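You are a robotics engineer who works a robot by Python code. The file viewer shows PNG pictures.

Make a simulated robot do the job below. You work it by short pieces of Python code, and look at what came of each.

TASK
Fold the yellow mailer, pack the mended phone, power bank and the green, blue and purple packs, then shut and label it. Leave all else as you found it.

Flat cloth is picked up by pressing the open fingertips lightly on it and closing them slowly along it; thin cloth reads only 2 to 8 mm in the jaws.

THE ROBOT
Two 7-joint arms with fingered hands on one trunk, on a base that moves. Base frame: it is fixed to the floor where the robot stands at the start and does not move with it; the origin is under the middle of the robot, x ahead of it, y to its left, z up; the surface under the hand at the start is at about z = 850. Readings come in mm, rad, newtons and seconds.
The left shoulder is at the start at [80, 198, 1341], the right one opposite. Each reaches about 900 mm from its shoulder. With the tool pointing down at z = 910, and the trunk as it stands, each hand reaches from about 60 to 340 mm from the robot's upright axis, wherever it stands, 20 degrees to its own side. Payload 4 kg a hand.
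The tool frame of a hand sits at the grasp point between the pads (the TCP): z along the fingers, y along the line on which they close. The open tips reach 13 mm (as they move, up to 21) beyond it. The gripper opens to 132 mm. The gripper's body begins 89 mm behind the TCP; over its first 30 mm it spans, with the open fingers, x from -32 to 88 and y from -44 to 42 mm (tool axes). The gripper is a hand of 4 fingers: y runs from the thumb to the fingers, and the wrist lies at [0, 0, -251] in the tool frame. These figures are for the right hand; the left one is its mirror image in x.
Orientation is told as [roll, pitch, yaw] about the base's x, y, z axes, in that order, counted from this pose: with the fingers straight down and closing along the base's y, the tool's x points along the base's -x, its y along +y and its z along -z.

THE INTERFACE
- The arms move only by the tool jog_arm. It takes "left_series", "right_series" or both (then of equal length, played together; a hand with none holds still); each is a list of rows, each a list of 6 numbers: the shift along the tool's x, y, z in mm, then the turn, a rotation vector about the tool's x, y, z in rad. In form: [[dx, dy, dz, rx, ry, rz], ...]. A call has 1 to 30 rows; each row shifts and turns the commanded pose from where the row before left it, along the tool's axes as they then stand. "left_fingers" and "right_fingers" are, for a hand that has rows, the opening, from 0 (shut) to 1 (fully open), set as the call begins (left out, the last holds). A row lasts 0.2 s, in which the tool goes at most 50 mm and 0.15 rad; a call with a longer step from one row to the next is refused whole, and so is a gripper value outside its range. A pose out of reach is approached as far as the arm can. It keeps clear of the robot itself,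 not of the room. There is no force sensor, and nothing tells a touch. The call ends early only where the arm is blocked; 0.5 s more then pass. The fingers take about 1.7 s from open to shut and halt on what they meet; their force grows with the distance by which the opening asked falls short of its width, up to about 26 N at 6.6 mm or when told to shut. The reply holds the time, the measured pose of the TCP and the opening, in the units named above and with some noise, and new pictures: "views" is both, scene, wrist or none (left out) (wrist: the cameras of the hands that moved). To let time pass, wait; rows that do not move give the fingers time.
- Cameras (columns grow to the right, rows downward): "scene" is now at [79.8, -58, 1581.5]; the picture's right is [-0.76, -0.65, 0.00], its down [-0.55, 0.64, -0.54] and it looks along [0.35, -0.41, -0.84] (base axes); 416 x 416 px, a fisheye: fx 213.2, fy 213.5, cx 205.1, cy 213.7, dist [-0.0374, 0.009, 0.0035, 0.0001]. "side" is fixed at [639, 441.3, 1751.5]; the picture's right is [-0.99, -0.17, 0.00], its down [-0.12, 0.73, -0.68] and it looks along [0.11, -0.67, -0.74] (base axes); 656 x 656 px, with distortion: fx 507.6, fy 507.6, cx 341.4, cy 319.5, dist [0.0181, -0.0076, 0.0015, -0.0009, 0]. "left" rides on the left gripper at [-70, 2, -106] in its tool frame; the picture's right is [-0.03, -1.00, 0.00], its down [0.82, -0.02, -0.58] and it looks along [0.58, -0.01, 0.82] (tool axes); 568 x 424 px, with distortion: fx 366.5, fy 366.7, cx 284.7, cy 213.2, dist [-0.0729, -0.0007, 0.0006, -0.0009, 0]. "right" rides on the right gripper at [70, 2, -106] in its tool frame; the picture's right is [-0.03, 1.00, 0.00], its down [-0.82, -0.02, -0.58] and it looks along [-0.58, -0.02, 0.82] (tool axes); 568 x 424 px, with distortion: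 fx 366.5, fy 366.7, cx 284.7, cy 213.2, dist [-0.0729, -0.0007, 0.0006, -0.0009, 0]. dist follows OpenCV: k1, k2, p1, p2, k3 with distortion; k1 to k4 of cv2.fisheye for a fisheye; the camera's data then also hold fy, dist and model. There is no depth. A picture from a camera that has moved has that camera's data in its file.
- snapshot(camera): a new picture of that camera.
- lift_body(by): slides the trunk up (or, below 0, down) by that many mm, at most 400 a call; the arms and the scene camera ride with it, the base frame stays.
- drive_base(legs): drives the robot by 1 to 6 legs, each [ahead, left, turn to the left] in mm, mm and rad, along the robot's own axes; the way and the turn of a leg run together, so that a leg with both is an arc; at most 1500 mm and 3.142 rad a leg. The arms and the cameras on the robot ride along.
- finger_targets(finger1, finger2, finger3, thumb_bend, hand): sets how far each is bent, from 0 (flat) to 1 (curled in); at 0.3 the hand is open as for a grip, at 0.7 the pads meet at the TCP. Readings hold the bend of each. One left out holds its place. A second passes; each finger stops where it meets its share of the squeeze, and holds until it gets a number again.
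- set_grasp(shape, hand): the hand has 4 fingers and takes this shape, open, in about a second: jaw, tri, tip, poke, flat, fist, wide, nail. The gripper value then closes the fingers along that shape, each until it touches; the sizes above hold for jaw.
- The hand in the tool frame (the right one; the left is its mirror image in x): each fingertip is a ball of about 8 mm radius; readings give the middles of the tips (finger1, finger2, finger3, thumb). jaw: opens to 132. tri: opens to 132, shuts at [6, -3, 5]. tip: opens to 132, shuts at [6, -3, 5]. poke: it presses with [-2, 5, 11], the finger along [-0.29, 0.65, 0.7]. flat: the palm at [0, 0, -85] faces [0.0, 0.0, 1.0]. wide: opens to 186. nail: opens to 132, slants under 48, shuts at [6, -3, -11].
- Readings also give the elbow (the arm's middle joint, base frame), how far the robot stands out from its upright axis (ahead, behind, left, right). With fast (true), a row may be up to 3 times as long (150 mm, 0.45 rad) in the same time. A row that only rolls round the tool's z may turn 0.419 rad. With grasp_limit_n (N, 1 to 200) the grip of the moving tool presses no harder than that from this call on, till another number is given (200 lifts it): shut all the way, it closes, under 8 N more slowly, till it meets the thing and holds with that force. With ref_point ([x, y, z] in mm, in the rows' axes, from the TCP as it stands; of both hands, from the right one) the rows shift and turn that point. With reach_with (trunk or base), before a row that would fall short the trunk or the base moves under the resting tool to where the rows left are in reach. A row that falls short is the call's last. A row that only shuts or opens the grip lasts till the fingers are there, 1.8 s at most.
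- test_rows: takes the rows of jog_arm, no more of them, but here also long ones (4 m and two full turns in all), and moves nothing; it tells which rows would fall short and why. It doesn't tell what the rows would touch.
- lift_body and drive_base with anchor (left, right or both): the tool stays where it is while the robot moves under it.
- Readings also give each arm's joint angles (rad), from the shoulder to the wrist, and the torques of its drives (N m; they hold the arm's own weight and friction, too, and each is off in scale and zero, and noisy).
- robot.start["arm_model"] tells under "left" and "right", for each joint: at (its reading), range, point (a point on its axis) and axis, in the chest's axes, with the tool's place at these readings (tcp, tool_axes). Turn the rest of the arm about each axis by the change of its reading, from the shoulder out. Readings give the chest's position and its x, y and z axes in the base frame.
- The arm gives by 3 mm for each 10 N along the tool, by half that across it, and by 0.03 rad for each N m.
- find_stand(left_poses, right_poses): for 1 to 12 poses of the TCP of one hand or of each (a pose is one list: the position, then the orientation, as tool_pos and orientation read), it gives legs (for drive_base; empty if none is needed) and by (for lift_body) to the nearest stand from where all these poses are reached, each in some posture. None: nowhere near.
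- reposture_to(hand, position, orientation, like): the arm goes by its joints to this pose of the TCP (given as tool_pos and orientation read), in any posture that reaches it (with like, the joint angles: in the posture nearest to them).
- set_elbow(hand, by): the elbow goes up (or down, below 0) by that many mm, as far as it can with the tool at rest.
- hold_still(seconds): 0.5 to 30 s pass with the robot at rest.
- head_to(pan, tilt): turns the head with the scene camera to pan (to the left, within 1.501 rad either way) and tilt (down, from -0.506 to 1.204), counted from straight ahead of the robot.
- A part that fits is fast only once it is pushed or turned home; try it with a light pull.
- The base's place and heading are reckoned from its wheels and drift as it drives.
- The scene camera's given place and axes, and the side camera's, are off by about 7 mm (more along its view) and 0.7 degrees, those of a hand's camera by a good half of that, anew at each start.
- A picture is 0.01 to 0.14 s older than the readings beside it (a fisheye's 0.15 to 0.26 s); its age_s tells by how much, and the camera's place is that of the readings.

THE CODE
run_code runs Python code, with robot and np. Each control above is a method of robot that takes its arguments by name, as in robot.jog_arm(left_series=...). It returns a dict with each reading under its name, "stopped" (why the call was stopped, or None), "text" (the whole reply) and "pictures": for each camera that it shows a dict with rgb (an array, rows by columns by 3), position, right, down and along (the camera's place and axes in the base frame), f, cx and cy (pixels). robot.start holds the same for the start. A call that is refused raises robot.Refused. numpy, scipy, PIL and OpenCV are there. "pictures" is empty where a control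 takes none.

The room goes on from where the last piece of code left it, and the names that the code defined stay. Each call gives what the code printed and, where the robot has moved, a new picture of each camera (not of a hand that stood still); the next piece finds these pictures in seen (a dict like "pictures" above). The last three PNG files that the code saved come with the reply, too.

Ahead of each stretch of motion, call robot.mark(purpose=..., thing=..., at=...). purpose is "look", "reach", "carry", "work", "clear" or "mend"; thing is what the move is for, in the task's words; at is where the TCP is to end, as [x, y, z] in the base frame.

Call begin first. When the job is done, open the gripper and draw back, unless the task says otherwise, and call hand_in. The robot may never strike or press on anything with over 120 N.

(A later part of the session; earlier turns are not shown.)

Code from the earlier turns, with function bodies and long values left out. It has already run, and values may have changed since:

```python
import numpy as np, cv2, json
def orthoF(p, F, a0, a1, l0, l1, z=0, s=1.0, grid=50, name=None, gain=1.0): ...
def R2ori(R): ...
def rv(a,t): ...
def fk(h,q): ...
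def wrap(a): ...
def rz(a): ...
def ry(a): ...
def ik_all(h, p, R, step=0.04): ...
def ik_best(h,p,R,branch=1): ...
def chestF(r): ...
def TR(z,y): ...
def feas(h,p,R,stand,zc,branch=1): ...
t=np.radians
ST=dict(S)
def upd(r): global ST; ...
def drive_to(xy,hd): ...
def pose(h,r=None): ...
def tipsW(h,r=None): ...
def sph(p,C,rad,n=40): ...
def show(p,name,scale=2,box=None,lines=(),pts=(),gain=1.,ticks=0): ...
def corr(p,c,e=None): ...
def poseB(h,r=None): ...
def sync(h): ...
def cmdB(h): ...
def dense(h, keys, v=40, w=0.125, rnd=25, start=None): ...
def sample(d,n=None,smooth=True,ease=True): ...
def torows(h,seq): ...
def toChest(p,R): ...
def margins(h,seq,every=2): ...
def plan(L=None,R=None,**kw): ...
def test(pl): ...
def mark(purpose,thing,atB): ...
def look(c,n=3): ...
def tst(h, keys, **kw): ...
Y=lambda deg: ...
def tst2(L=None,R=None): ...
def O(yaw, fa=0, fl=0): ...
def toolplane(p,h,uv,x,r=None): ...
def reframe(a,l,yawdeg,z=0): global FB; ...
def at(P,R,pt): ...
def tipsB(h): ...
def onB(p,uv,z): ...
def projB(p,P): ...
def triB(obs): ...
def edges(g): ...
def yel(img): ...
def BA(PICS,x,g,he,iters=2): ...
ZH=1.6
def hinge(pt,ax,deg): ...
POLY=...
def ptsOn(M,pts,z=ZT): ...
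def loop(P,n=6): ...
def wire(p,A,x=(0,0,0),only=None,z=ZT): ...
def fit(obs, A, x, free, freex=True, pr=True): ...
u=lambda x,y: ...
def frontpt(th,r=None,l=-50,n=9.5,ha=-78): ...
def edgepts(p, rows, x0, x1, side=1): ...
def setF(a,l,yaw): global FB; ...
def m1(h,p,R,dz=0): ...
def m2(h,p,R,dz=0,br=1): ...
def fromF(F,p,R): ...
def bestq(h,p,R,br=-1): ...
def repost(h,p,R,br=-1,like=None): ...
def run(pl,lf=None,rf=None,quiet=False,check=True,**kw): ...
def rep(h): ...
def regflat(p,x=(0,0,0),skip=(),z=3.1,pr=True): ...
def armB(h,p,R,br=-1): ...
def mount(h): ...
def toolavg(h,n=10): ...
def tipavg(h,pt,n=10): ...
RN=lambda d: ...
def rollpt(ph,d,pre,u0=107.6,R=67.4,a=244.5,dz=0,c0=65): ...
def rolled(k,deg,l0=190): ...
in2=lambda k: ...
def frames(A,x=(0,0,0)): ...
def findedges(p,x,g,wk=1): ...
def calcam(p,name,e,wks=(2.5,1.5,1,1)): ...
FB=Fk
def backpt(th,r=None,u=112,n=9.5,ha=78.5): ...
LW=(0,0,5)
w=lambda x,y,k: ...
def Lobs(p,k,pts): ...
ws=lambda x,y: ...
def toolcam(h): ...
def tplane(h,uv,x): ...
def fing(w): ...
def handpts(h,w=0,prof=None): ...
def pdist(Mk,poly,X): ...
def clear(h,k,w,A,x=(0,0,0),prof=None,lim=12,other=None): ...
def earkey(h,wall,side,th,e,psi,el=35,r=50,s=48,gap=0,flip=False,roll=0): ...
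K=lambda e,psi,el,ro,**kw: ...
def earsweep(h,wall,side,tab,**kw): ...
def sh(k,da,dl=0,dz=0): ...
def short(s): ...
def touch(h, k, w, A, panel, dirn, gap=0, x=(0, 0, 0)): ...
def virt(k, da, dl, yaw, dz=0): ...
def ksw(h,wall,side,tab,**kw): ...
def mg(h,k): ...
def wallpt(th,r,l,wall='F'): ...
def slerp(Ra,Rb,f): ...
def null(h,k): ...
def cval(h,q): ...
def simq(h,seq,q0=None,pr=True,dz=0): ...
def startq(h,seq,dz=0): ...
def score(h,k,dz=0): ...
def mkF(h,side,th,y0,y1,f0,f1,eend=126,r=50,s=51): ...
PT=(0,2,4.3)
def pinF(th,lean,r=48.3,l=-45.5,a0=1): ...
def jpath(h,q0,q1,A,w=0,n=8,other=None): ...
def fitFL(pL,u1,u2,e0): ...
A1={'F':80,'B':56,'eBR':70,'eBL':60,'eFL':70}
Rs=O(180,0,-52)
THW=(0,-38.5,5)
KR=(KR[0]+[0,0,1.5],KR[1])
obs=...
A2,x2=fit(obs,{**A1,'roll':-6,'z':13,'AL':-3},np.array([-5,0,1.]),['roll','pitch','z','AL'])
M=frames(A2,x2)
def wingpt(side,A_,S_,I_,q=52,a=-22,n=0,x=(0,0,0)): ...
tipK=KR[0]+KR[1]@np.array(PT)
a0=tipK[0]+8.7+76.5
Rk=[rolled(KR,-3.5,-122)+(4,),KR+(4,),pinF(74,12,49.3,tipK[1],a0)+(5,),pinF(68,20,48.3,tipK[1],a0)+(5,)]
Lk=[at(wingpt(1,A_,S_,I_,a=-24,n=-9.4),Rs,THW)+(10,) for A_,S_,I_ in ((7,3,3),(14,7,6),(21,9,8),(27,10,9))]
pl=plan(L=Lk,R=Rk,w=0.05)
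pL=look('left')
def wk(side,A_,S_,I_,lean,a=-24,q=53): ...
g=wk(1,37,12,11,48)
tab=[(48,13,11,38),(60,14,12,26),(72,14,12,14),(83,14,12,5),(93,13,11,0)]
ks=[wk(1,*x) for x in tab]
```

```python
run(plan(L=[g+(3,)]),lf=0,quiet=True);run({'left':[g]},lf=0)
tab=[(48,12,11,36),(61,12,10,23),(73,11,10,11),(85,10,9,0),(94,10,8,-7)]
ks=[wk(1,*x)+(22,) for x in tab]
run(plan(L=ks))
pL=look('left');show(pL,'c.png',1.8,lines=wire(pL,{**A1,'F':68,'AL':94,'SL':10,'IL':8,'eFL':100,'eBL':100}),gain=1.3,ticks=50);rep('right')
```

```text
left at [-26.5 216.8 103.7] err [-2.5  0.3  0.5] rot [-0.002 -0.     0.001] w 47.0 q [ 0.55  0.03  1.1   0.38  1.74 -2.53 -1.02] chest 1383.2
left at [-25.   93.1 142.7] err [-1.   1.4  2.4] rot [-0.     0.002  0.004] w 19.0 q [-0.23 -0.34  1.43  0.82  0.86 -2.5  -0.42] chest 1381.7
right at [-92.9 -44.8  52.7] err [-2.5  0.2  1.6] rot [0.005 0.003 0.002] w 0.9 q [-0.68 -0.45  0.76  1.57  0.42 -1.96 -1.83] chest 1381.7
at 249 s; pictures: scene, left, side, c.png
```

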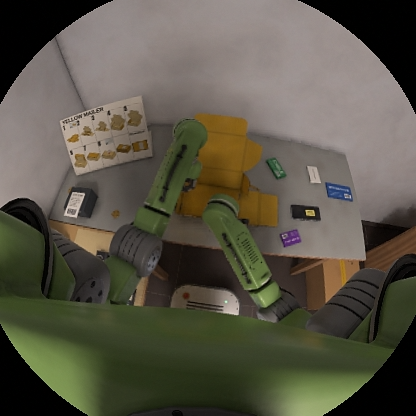

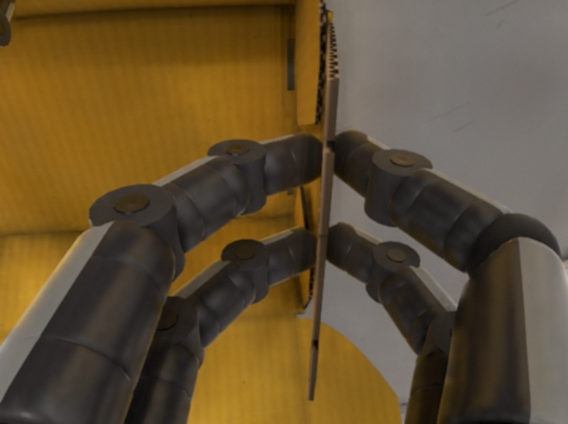

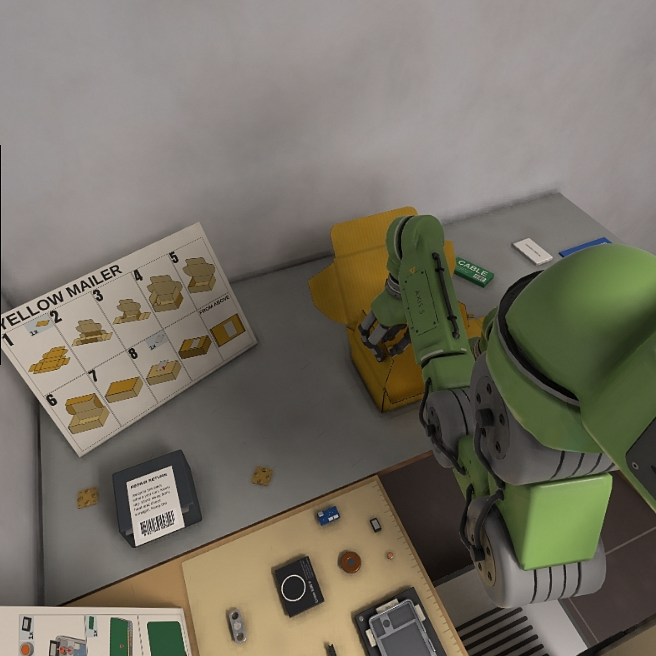

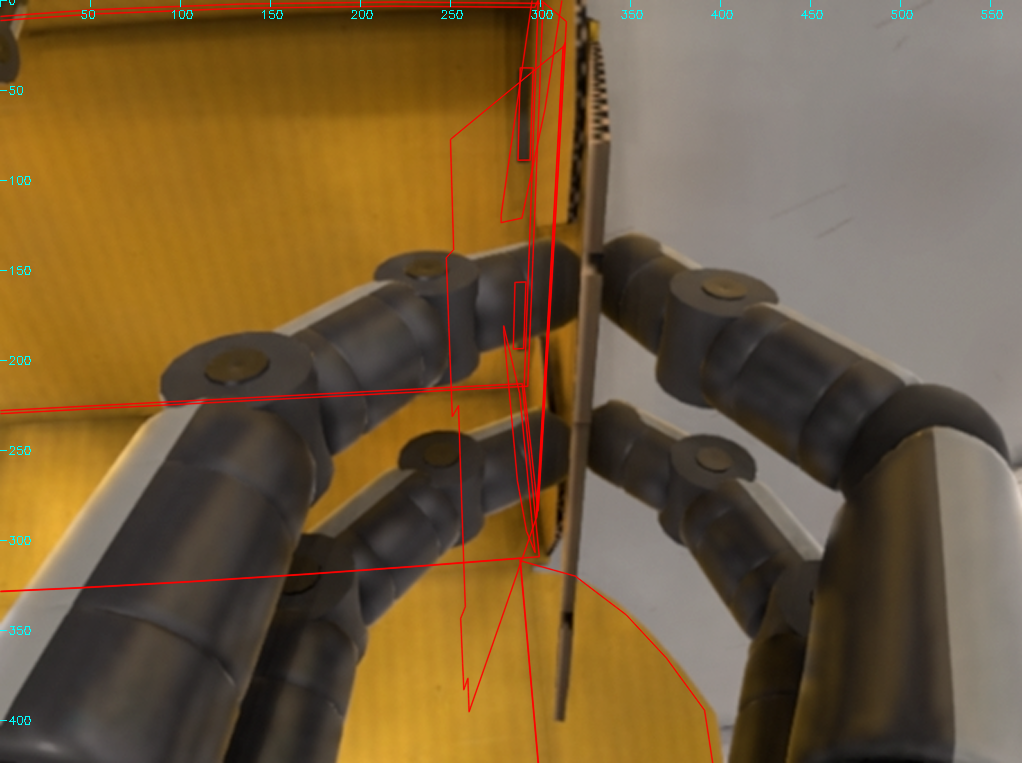

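```python
print(ST['left_fingertips'],tipsB('left').mean(0))
ft=np.array(ST['left_fingertips']).mean(0);ft[0]=0
def wk2(side,A_,S_,I_,lean,a=-24,q=53):
    return at(wingpt(side,A_,S_,I_,q=q,a=a),O(180,0,-lean) if side>0 else O(0,0,lean),ft)
tm=cmdB('left')[0]+cmdB('left')[1]@ft;rad=np.hypot(tm[1]-119.5,tm[2]-1.6);print(rad,np.degrees(np.arctan2(tm[2]-1.6,tm[1]-119.5)))
def arc(ang,lean,rad=rad): return at((-24,119.5+rad*np.cos(t(ang)),1.6+rad*np.sin(t(ang))),O(180,0,-lean),ft)
run(plan(L=[arc(101,-9)+(8,)]))
upd(robot.hold_still(seconds=3))
pA=look('left')
run(plan(L=[arc(a_,le)+(24,) for a_,le in ((90,0),(76,12),(62,24))]))
pL=look('left');show(pA,'b.png',1.8,gain=1.3,ticks=50);show(pL,'c.png',1.8,lines=wire(pL,{**A1,'F':68,'AL':55,'SL':8,'IL':8}),gain=1.3,ticks=50);print(ST['left_fingertips'])
```

```text
[[-17.7, -7.8, 1.7], [17.5, -8.3, 1.3], [18.5, -24.2, 4.3], [-17.9, -22.4, 4.2]] [-24.93794085 109.01930449 141.75378074]
138.24508069711058 94.91125571109207
left at [-25.2  76.7 139.1] err [-1.2 -0.5  1.4] rot [-0.003 -0.002  0.001] w 18.9 q [-0.28 -0.32  1.42  0.8   0.82 -2.49 -0.38] chest 1381.7
left at [-26.1 171.4 133.6] err [-2.1  0.1  0.9] rot [-0.004  0.    -0.002] w 19.0 q [ 0.29 -0.31  1.4   0.71  1.37 -2.45 -0.82] chest 1386.2
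[[-18.9, -8.9, 0.1], [17.7, -9.6, -0.5], [18.5, -24.2, 4.3], [-17.9, -22.4, 4.2]]
at 255 s; pictures: scene, left, side, b.png, c.png
```

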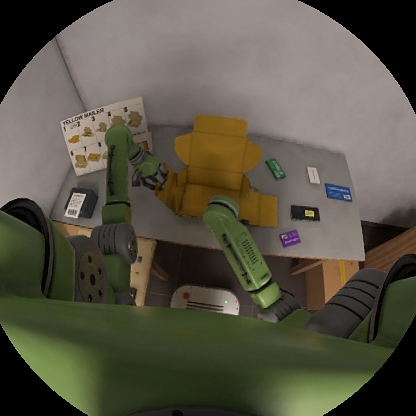

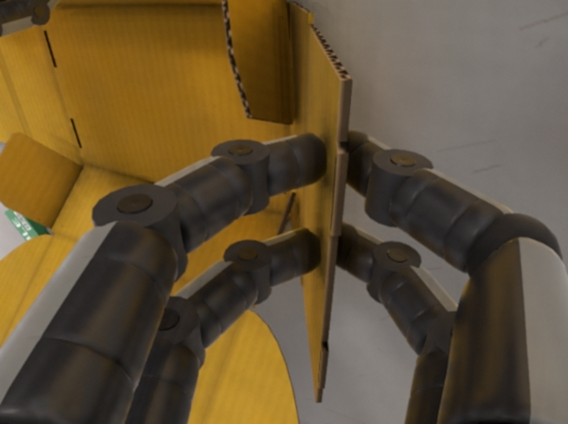

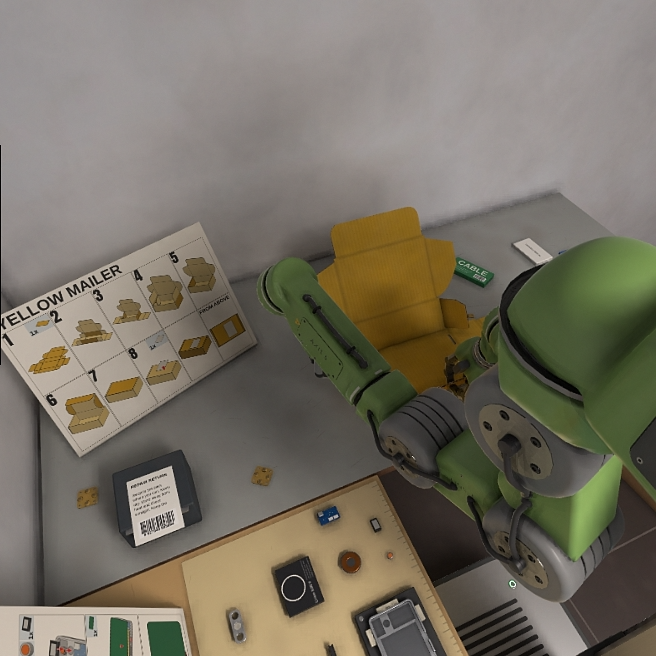

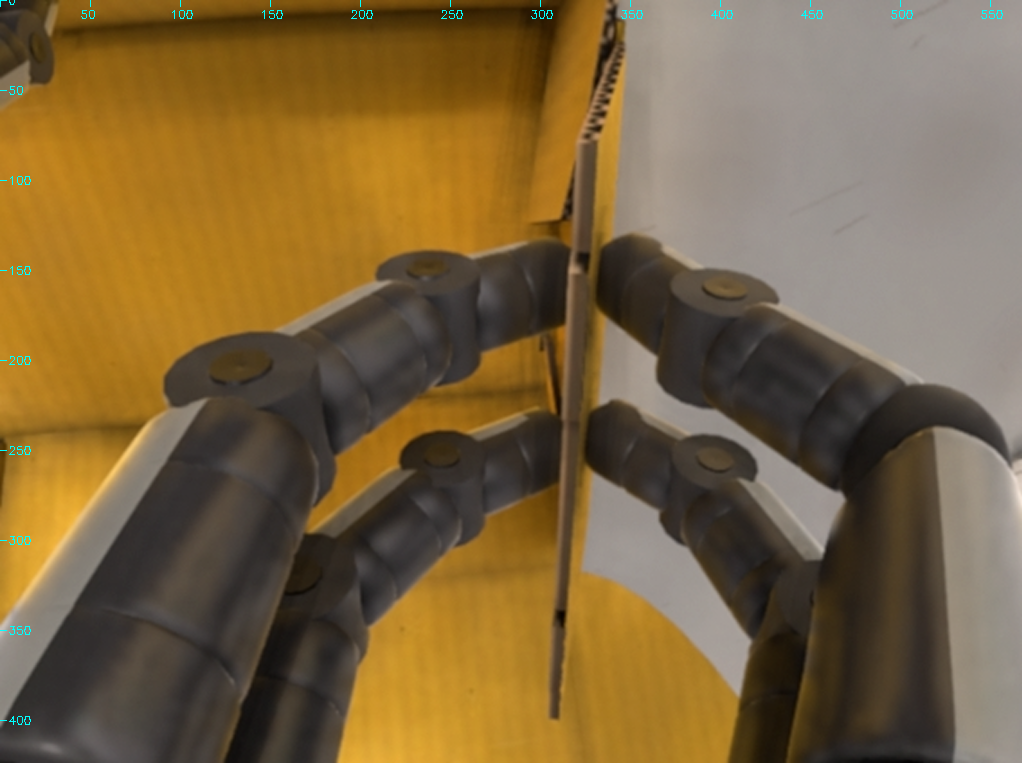

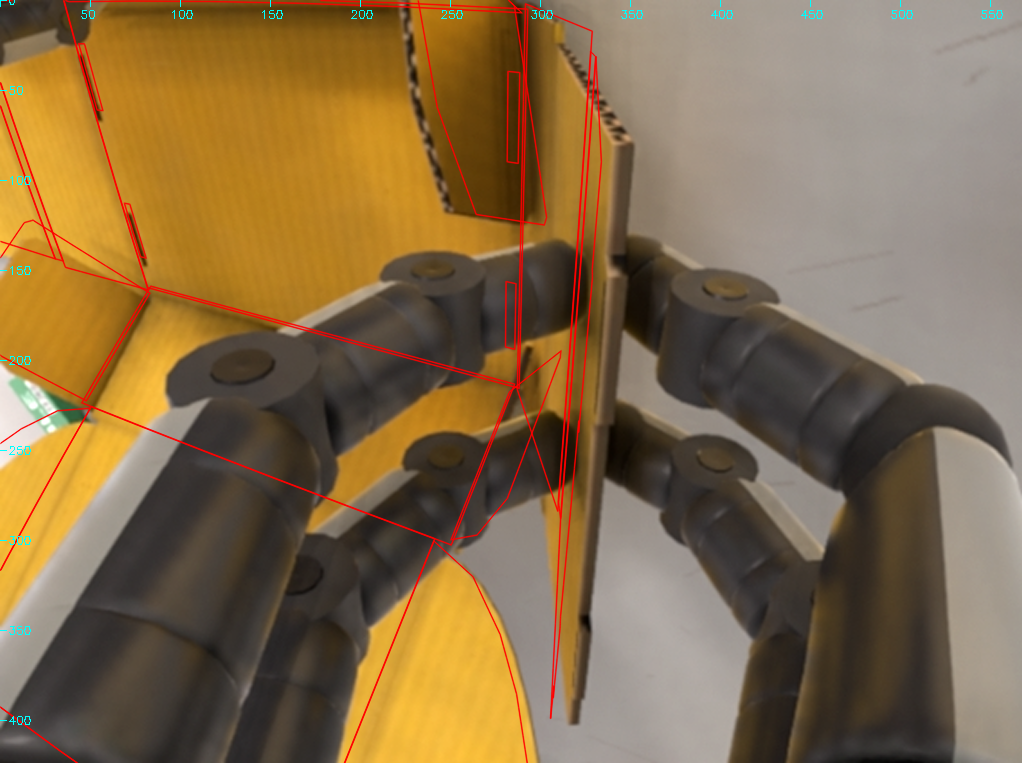

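```python
A1={'F':67,'B':51,'eBR':70,'eBL':70,'eFL':80,'AL':54}
pc,Rc=cmdB('left');pr_,Rr_=cmdB('right')
u=np.array([0,np.cos(t(58)),np.sin(t(58))])
L1=[(pc+u*12+[0,6,-4],Rc,8),(pc+u*48+[0,6,-4],Rc,20)]
R1=[(pr_+[-3,0,8],Rr_,8),(pr_+[-16,0,44],Rr_,20)]
RpL=O(90,20,0);gL=at(wallpt(67,51,45),RpL,LW)
L2=[(np.array([-55,140,178.]),slerp(Rc,RpL,.35)),(np.array([-100,70,140.]),slerp(Rc,RpL,.85)),(gL[0]+[-15,0,46],RpL)]
preR,k0R,swFR2=mkF('right',-1,82,0,80,(5,8),(8,25),eend=128,r=47)
R2=[(np.array([-122,-110,104.]),slerp(Rr_,k0R[1],.5)),(k0R[0]+[-14,-3,42],k0R[1])]
p1=plan(L=L1,R=R1)
p2={h:sample(dense(h,k,start=p1[h][-1],w=0.135),15) for h,k in (('left',L2),('right',R2))}
for p in (p1,p2):
  for a,b in zip(p['left'],p['right']): print(a[0].round(),clear('left',a,55,A1,other=(b,40)),'|',b[0].round(),clear('right',b,40,A1))
simq('left',p1['left']+p2['left']+[gL]);simq('right',p1['right']+p2['right']+[k0R]+[k for _,_,k in swFR2]);
```

```text
[-24. 173. 133.] IL:f3.0 -7.4 | [-91. -45.  52.] 
[-24. 177. 135.] IL:f3.0 -4.8 | [-92. -45.  56.] 
[-24. 184. 139.] IL:f3.0 -1.9 | [-95. -45.  64.] F:f1.0 11.7
[-24. 192. 150.] IL:th.0 -1.3 | [-100.  -45.   78.] F:f2.0 10.9
[-24. 200. 164.] IL:th.0 10.6 | [-105.  -45.   90.] 
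[-24. 203. 169.]  | [-106.  -45.   95.] 
[-26. 198. 171.]  | [-107.  -48.   96.] 
[-32. 185. 174.]  | [-109.  -57.   98.] 
[-39. 172. 176.]  | [-111.  -66.  100.] 
[-45. 158. 178.]  | [-114.  -76.  102.] 
[-52. 146. 178.]  | [-116.  -86.  103.] 
[-58. 134. 178.]  | [-118.  -96.  104.] 
[-65. 123. 176.]  | [-121. -105.  104.] 
[-72. 113. 172.]  | [-123. -115.  104.] 
[-79. 103. 166.]  | [-126. -124.  103.] 
[-85.  93. 159.]  | [-128. -133.  102.] 
[-92.  83. 151.]  | [-131. -143.  100.] 
[-99.  72. 142.]  | [-133. -152.   97.] 
[-105.   60.  127.]  | [-136. -161.   94.] 
[-111.   49.  107.]  | [-138. -169.   91.] 
[-113.   45.   99.]  | [-139. -172.   90.] 
left margin 0.29 0.28 0.26 0.22 0.18 0.17 0.16 0.15 0.14 0.15 0.18 0.20 0.21 0.22 0.26 0.32 0.39 0.48 0.52 0.52 0.52 0.58 
   body 157 157 158 159 160 161 158 151 144 139 137 134 134 137 139 143 147 152 159 165 167 168 
   end [-0.42 -0.57  0.66  1.78  0.47 -1.89 -2.16]
right margin 0.71 0.70 0.68 0.65 0.62 0.61 0.60 0.57 0.54 0.51 0.48 0.46 0.42 0.39 0.36 0.34 0.32 0.30 0.27 0.25 0.23 0.34 0.39 0.43 0.48 0.54 0.58 0.62 0.66 0.70 0.73 0.76 0.79 0.79 
   body 192 192 193 193 194 194 193 191 187 184 179 175 169 163 157 151 144 138 130 124 121 128 130 130 131 134 137 140 144 148 152 155 158 160 
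   end [-0.04 -0.35  0.8   1.35  1.09 -1.99 -2.21]
at 255 s; pictures: none, as the robot has not moved
```

```python
mark('clear','yellow mailer: left wing',L1[-1][0])
p1=plan(L=[(pc+[0,1,0],Rc,0.6)]+L1,R=[(pr_+[0,0,1],Rr_,0.6)]+R1)
print(len(p1['left']))
run(p1,lf=0.45,rf=0.3)
pL=look('left');show(pL,'c.png',1.8,lines=wire(pL,A1),gain=1.3,ticks=50)
pR=look('right');show(pR,'b.png',1.8,lines=wire(pR,A1),gain=1.3,ticks=50)
```

```text
7
left at [-26.2 203.4 173.8] err [-2.2  0.8  4.4] rot [-0.004  0.    -0.002] w 59.5 q [ 0.36 -0.27  1.52  0.58  1.48 -2.59 -0.77] chest 1386.4
right at [-107.   -44.9   94.4] err [-0.6  0.1 -0.7] rot [0.002 0.    0.002] w 38.9 q [-0.72 -0.53  0.87  1.62  0.48 -2.1  -1.74] chest 1386.4
at 258 s; pictures: scene, right, left, side, c.png, b.png
```

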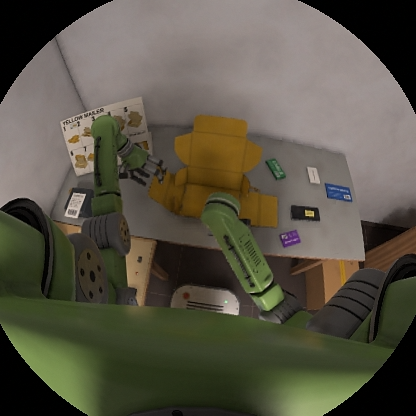

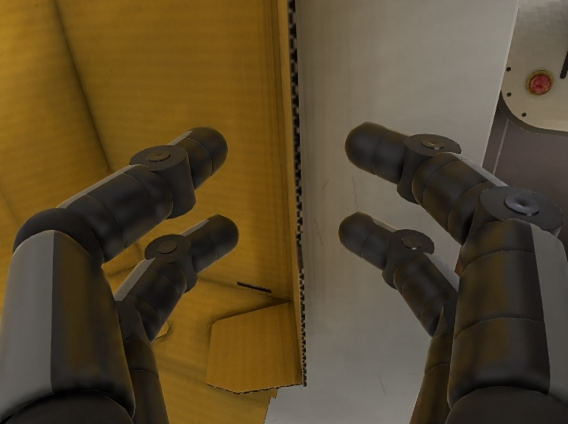

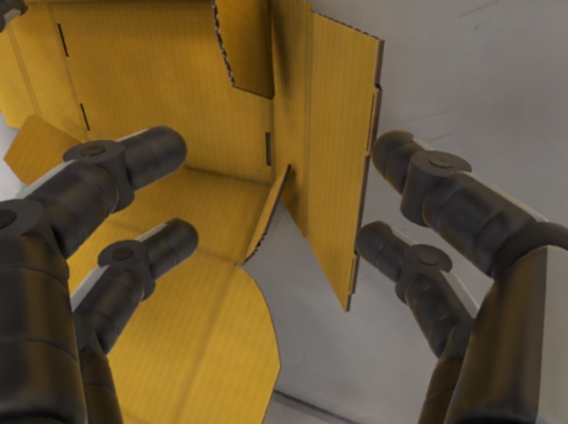

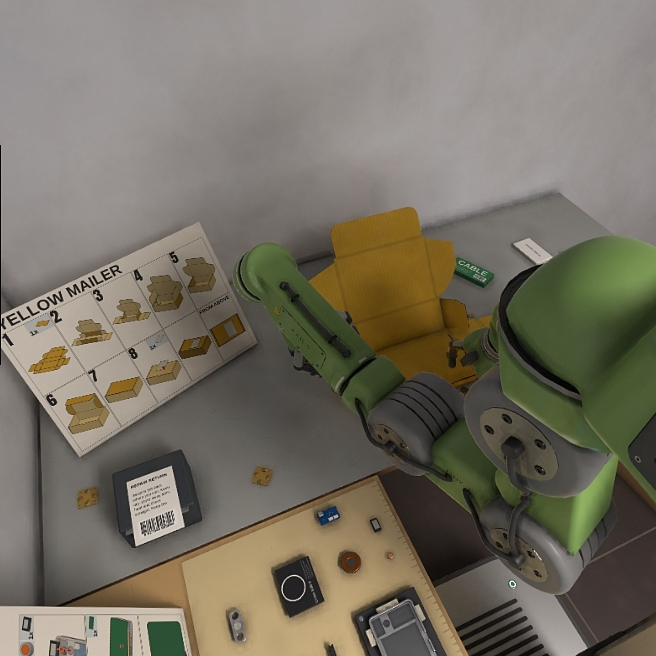

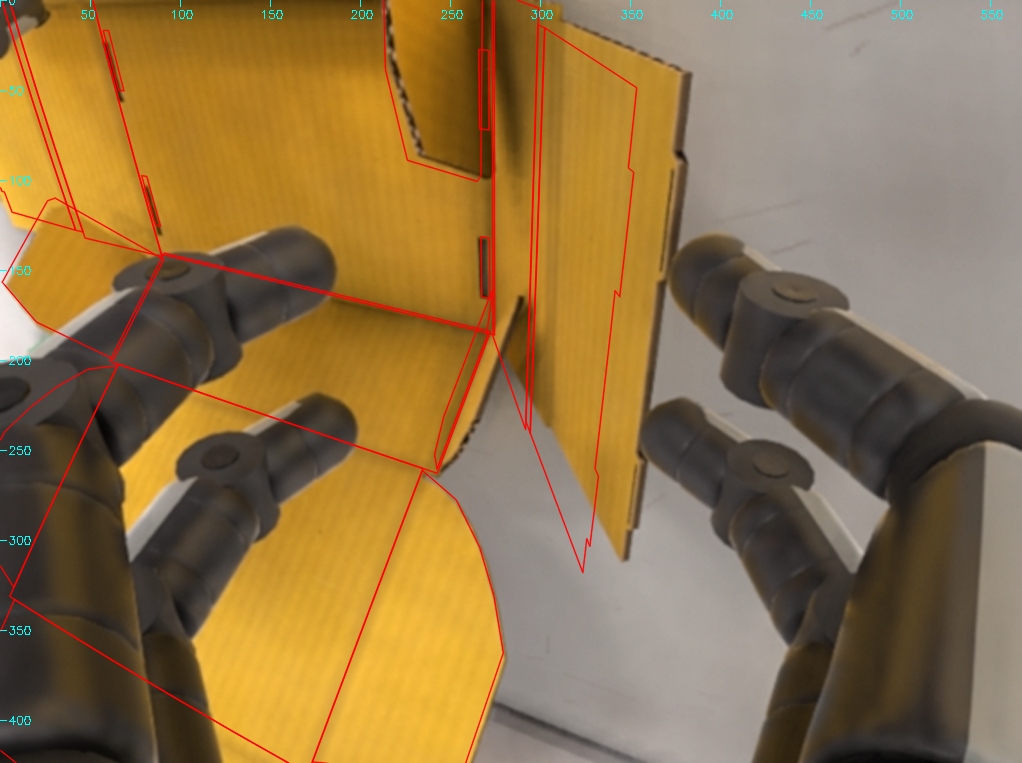

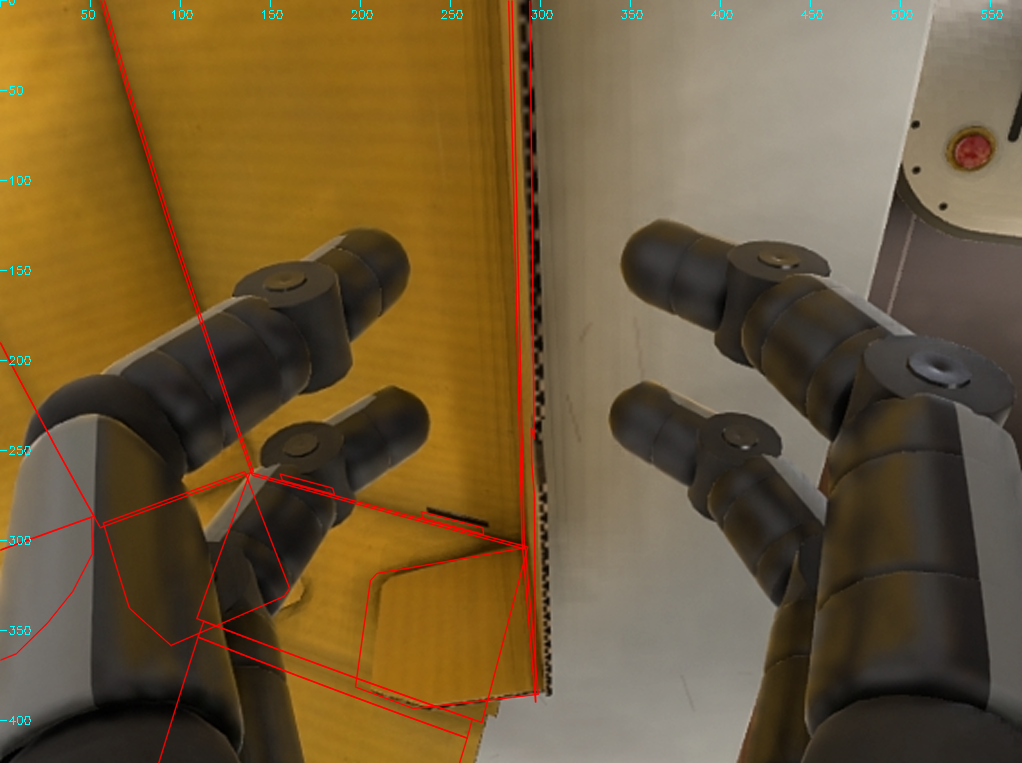

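```python
A1={'F':64,'B':51,'eBR':70,'eBL':60,'eFL':75,'AL':48}
RpL=O(90,21,0);gL=at(wallpt(64,51,45),RpL,LW)
L2=[(np.array([-50,145,160.]),slerp(Rc,RpL,.35)),(np.array([-98,72,128.]),slerp(Rc,RpL,.85)),(gL[0]+[-15,0,44],RpL)]
R2=[(np.array([-120,-110,98.]),slerp(Rr_,k0R[1],.5)),(k0R[0]+[-6,-3,42],k0R[1])]
p2=plan(L=L2,R=R2,w=0.135)
for a,b in zip(p2['left'],p2['right']): print(a[0].round(),clear('left',a,59,A1,other=(b,40)),'|',b[0].round(),clear('right',b,30,A1))
simq('left',p2['left']);
mark('reach','yellow mailer: front wall',gL[0])
run(p2,rf=0)
pL=look('left');show(pL,'c.png',1.8,lines=wire(pL,A1),gain=1.3,ticks=50)
pR=look('right');show(pR,'b.png',1.8,lines=wire(pR,A1),gain=1.3,ticks=50)
```

```text
[-26. 199. 169.]  | [-107.  -48.   95.] F:f2.0 11.9
[-30. 187. 168.]  | [-109.  -57.   96.] 
[-35. 175. 166.]  | [-111.  -66.   97.] 
[-41. 163. 164.]  | [-113.  -76.   98.] 
[-47. 151. 161.]  | [-115.  -86.   98.] 
[-53. 139. 159.]  | [-117.  -96.   98.] 
[-60. 128. 156.]  | [-119. -105.   98.] 
[-67. 118. 152.]  | [-121. -115.   98.] 
[-74. 107. 148.]  | [-123. -124.   98.] 
[-81.  97. 143.]  | [-124. -133.   97.] 
[-89.  86. 137.]  | [-126. -143.   96.] 
[-96.  74. 130.]  | [-128. -152.   94.] 
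[-105.   62.  118.]  | [-129. -161.   92.] 
[-113.   49.  102.]  | [-130. -169.   91.] 
[-116.   45.   96.]  | [-131. -172.   90.] 
left margin 0.14 0.14 0.14 0.16 0.19 0.23 0.29 0.34 0.41 0.46 0.49 0.47 0.45 0.43 0.43 
   body 156 150 143 138 135 133 133 134 136 139 143 148 155 162 164 
   end [-0.45 -0.73  0.85  1.84  0.5  -1.98 -2.1 ]
left at [-118.8   44.7   96.7] err [-3.1 -0.3  0.6] rot [ 0.002  0.004 -0.   ] w 59.5 q [-0.46 -0.69  0.78  1.88  0.52 -2.02 -2.07] chest 1387.5
right at [-133.9 -173.    89. ] err [-3.2 -1.4 -1.2] rot [-0.001 -0.001 -0.002] w 0.0 q [-0.14 -0.86  1.2   1.53  0.9  -2.2  -0.6 ] chest 1387.5
at 262 s; pictures: scene, right, left, side, c.png, b.png
```

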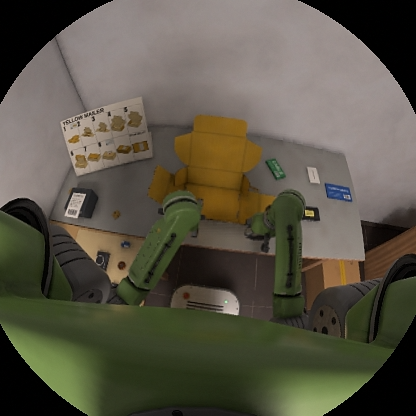

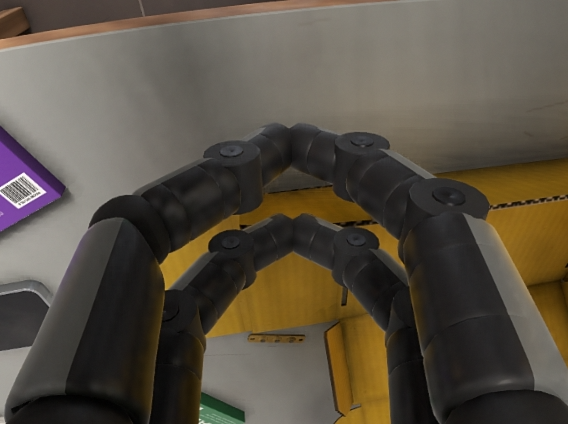

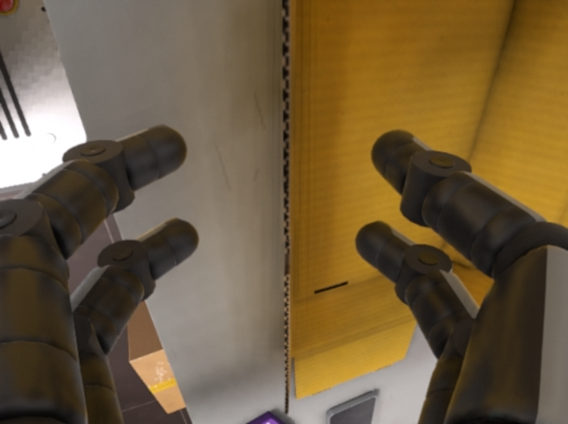

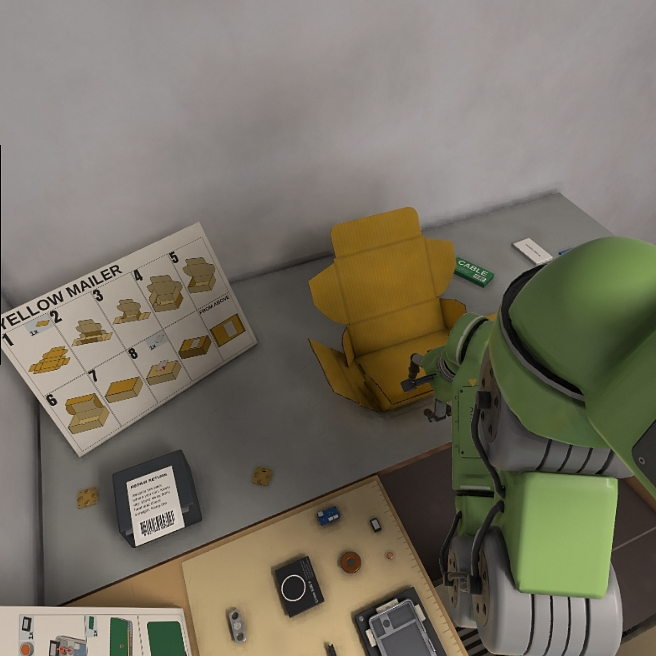

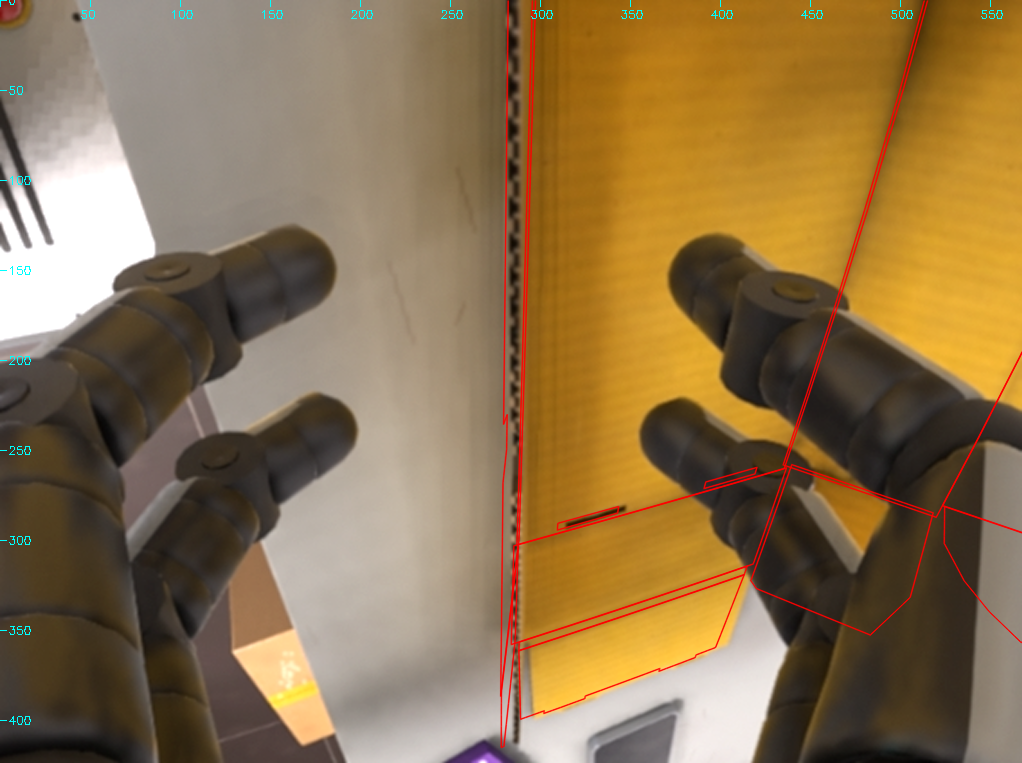

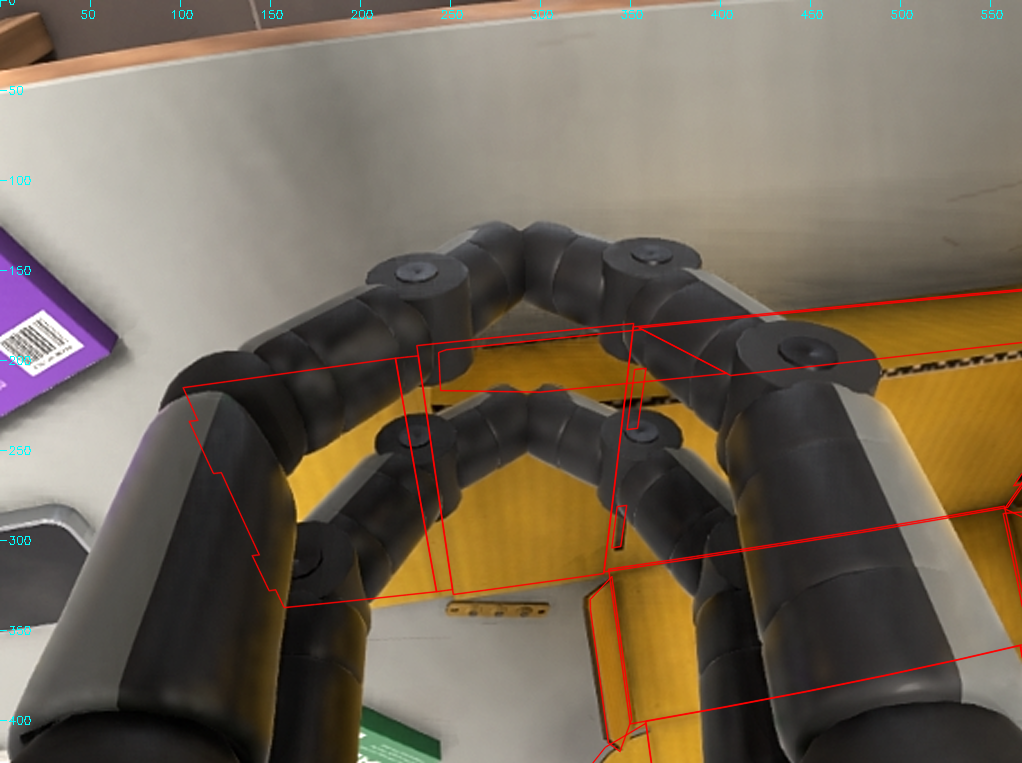

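```python
reframe(2,0.5,0.4)
gL=at(wallpt(64,51,45)+[2.5,0,0],RpL,LW)
run(plan(L=[gL+(18,)]),quiet=True);run({'left':[gL]},lf=0);print(ST['left_fingertips'])
PTL=np.array(ST['left_fingertips']).mean(0);PTL[0]=0
tp=cmdB('left')[0]+cmdB('left')[1]@PTL;rL=np.hypot(tp[0]+76.5-2.5,tp[2]-1.6);print(tp,rL)
def pinL(th,lean,dr=-2.8,a0=2.5): return at(wallpt(th,rL+dr,45)+[a0,0,0],O(90,lean,0),PTL)
mark('work','yellow mailer: front right ear',swFR2[-1][2][0])
run(plan(L=[pinL(68,17,-2)+(6,),pinL(76,8)+(6,),pinL(84,0)+(6,)]))
pL=look('left');show(pL,'c.png',1.8,lines=wire(pL,{**A1,'F':82}),gain=1.3,ticks=50)
pR=look('right');show(pR,'b.png',1.8,lines=wire(pR,{**A1,'F':82}),gain=1.3,ticks=50)
```

```text
left at [-99.5  44.7  53.9] err [-1.3 -0.3  1.8] rot [ 0.003 -0.001  0.003] w 0.0 q [-0.43 -0.6   0.68  1.78  0.44 -1.85 -2.16] chest 1387.5
[[-18.4, 10.1, 6.0], [18.0, 9.9, 6.2], [17.6, -6.9, 6.4], [-18.3, -6.7, 4.6]]
[-97.56396281  45.          46.1182433 ] 50.36997448730872
left at [-78.2  44.3  56.5] err [-0.8 -0.7  1.8] rot [0.004 0.    0.001] w 0.0 q [-0.3  -0.32  0.84  1.37  0.92 -2.41 -1.94] chest 1386.3
at 271 s; pictures: scene, left, side, c.png, b.png
```

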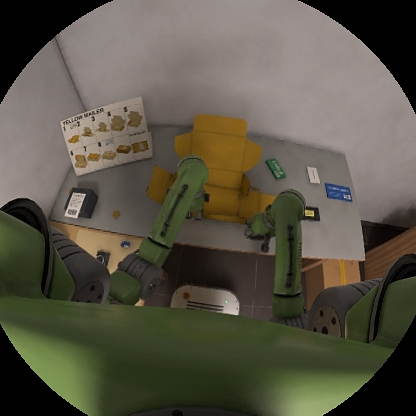

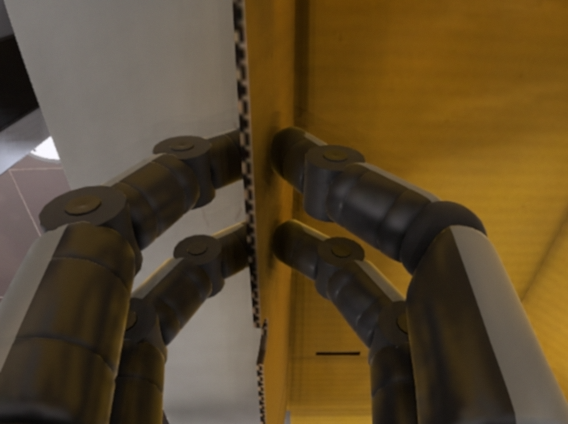

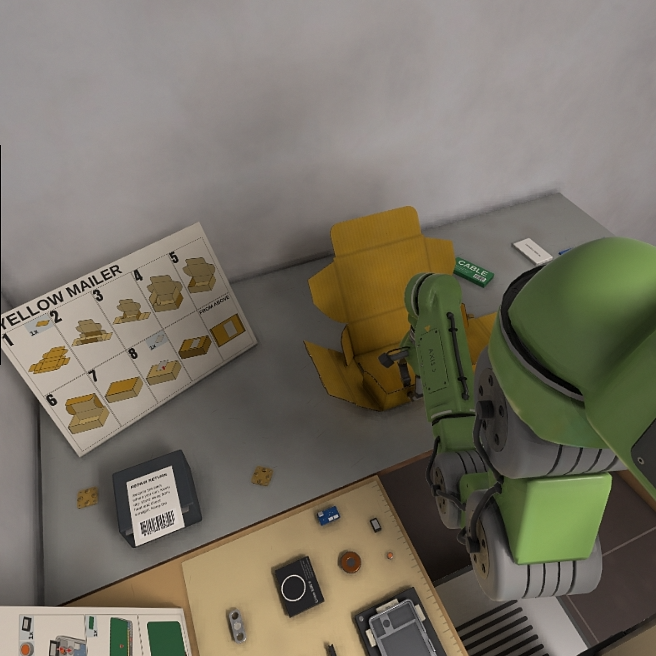

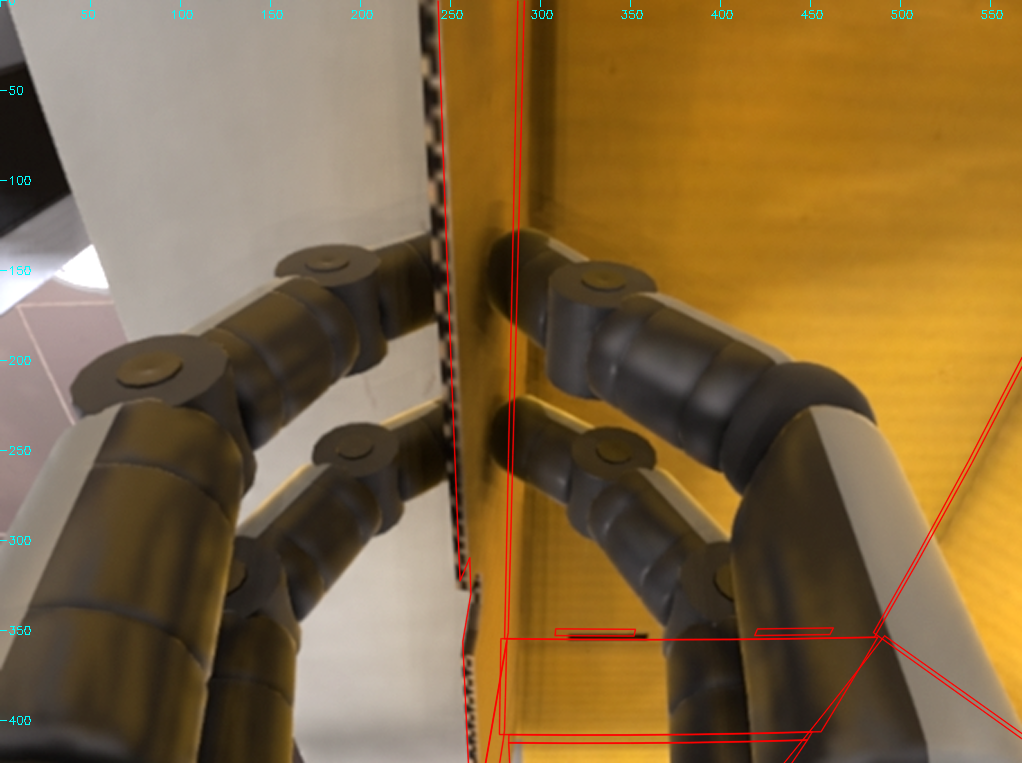

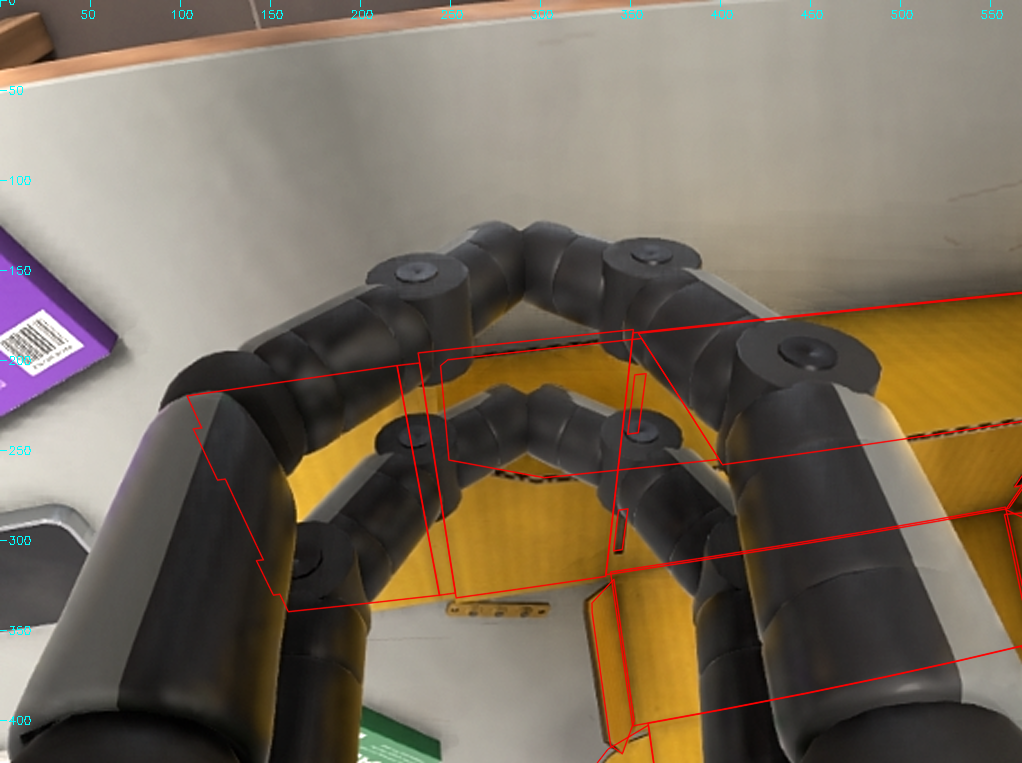

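```python
reframe(2,0,0);print('scrap',onB(pR,[(248,338),(305,338)],1).round())
A1={'F':80,'B':51,'eBR':70,'eBL':60,'eFL':85,'AL':48}
preR,k0R,swFR2=mkF('right',-1,80,0,80,(5,8),(8,25),eend=130,r=47)
for e,th,k in swFR2: print(e,k[0].round(),clear('right',k,0,{**A1,'eFR':e},other=(cmdB('left'),0)))
off=np.array([1.5,0.5,0])
pl=plan(R=[(k0R[0]+off+[0,0,10],k0R[1],20),(k0R[0]+off+[4,0,1],k0R[1],12)]+[(k[0]+off,k[1],12) for e,_,k in swFR2[1:]],w=0.14)
run(pl)
pR=look('right');show(pR,'b.png',1.8,lines=wire(pR,{**A1,'eFR':128}),gain=1.5,ticks=50)
```

```text
scrap [[  89. -203.    1.]
 [ 103. -148.    1.]]
0 [-116. -169.   49.] eFR:f2.1.25 -0.1
12 [-106. -173.   50.] eFR:f2.1.25 -0.3
24 [ -95. -175.   51.] eFR:f2.1 -0.1
36 [ -84. -175.   53.] eFR:f2.1 -0.1
48 [ -73. -172.   54.] eFR:f2.1 -0.4
60 [ -63. -168.   54.] eFR:f2.1 -0.1
72 [ -54. -161.   55.] eFR:f2.1 -0.5
84 [ -47. -153.   55.] eFR:f2.1 -0.5
96 [ -42. -145.   55.] eFR:f2.1 -0.3
108 [ -38. -136.   55.] eFR:f2.1 -0.0
120 [ -36. -127.   54.] eFR:f2.1.25 -0.5
130 [ -34. -120.   54.] eFR:f2.1.25 -0.0, F:f2.1.75 11.1
right at [ -34.9 -119.8   53.5] err [-2.1 -0.5 -0.2] rot [-0.    -0.001  0.002] w 0.0 q [-0.04 -0.32  0.76  1.37  1.1  -2.01 -2.22] chest 1387.1
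at 277 s; pictures: scene, right, side, b.png
```

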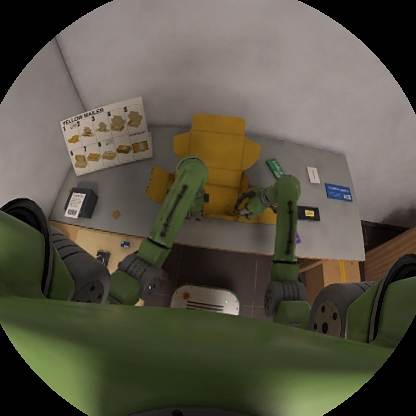

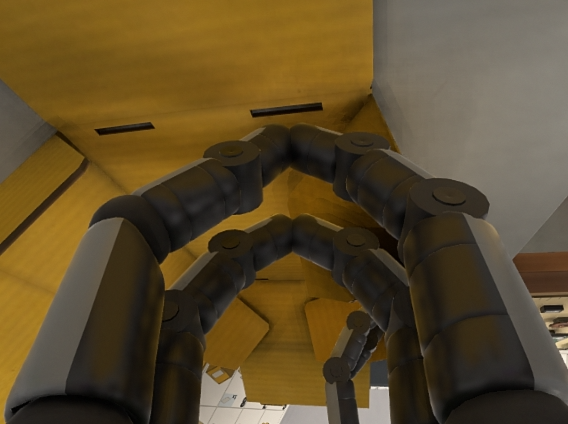

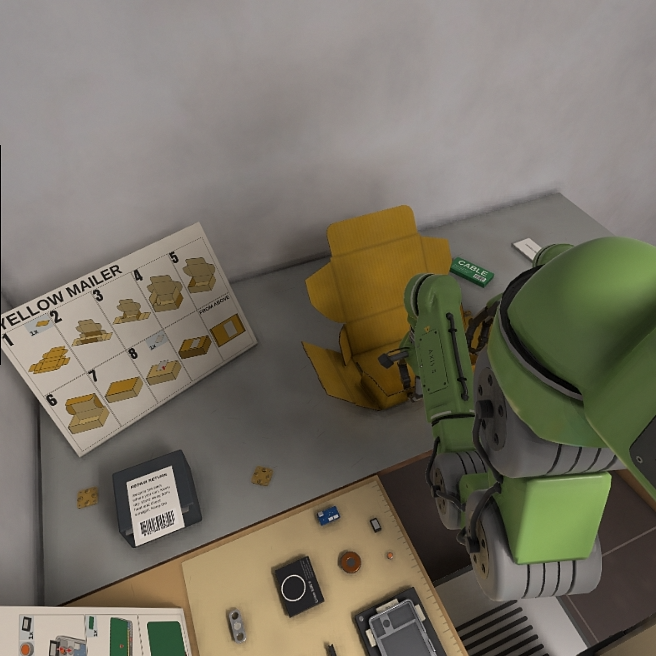

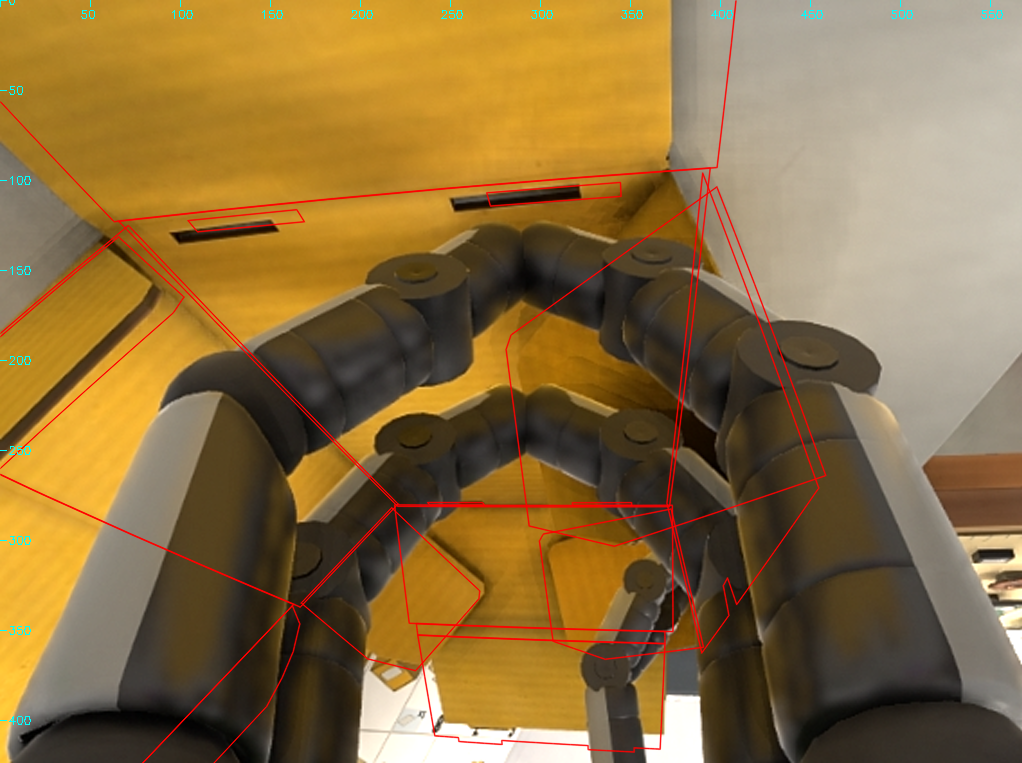

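```python
obs=[(pR,'base',(-56.4,-114.7),(322,106.5)),(pR,'base',(-24.7,-114.7),(251,113.5)),(pR,'base',(24.7,-114.7),(153,125)),(pR,'base',(56.4,-114.7),(96,132)),(pR,'eFR',(-82.5,-189.7,0.3),(288,178)),(pR,'IL',(-70.6,279.4),(368,407)),(pR,'AR',((-78,-120),(-78,-197)),(373,5))]
A2,x2=fit(obs,{**A1,'eFR':130},np.array([4,0,2.]),['eFR','AL'])
upd(robot.hold_still(seconds=3))
reframe(*x2)
A1={'F':78,'B':50,'eBR':70,'eBL':60,'eFL':85,'eFR':72,'AL':47}
_,_,s2=mkF('right',-1,78,0,80,(5,8),(8,25),eend=130,r=47);kk={int(e):k for e,_,k in s2}
RsR=O(0,0,54);s0R=at((-15,-306,17),RsR,THW)
mark('clear','yellow mailer: front right ear',kk[72][0]+[-6,-40,8])
run(plan(R=[(kk[108][0]+[0,-1,0],kk[108][1],20),(kk[84][0]+[-2,-4,1],kk[84][1],20),(kk[72][0]+[-4,-20,5],slerp(kk[72][1],RsR,.1),25),(np.array([-52,-205,66.]),slerp(kk[72][1],RsR,.35))],w=0.135))
pE=look('right');show(pE,'b.png',1.8,lines=wire(pE,A1),gain=1.3,ticks=50)
ps=look('scene',5);im=orthoF(ps,FB,-200,420,-720,350,s=1.1,name='a.png',gain=1.2)
```

```text
x [3.8 0.4 2.4] {'eFR': 138.4, 'AL': 43.3} res [ 1.5 -3.3  0.5 -2.3 -1.7 -1.7 -1.1 -1.3 -4.2 18.1  3.3 -0.1 -1.8]
right at [ -54.2 -205.3   65. ] err [-2.2 -0.3 -1. ] rot [ 0.002  0.    -0.006] w 0.0 q [ 0.23 -0.31  1.    1.04  1.37 -2.3  -1.41] chest 1387.2
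at 285 s; pictures: scene, right, side, b.png, a.png
```

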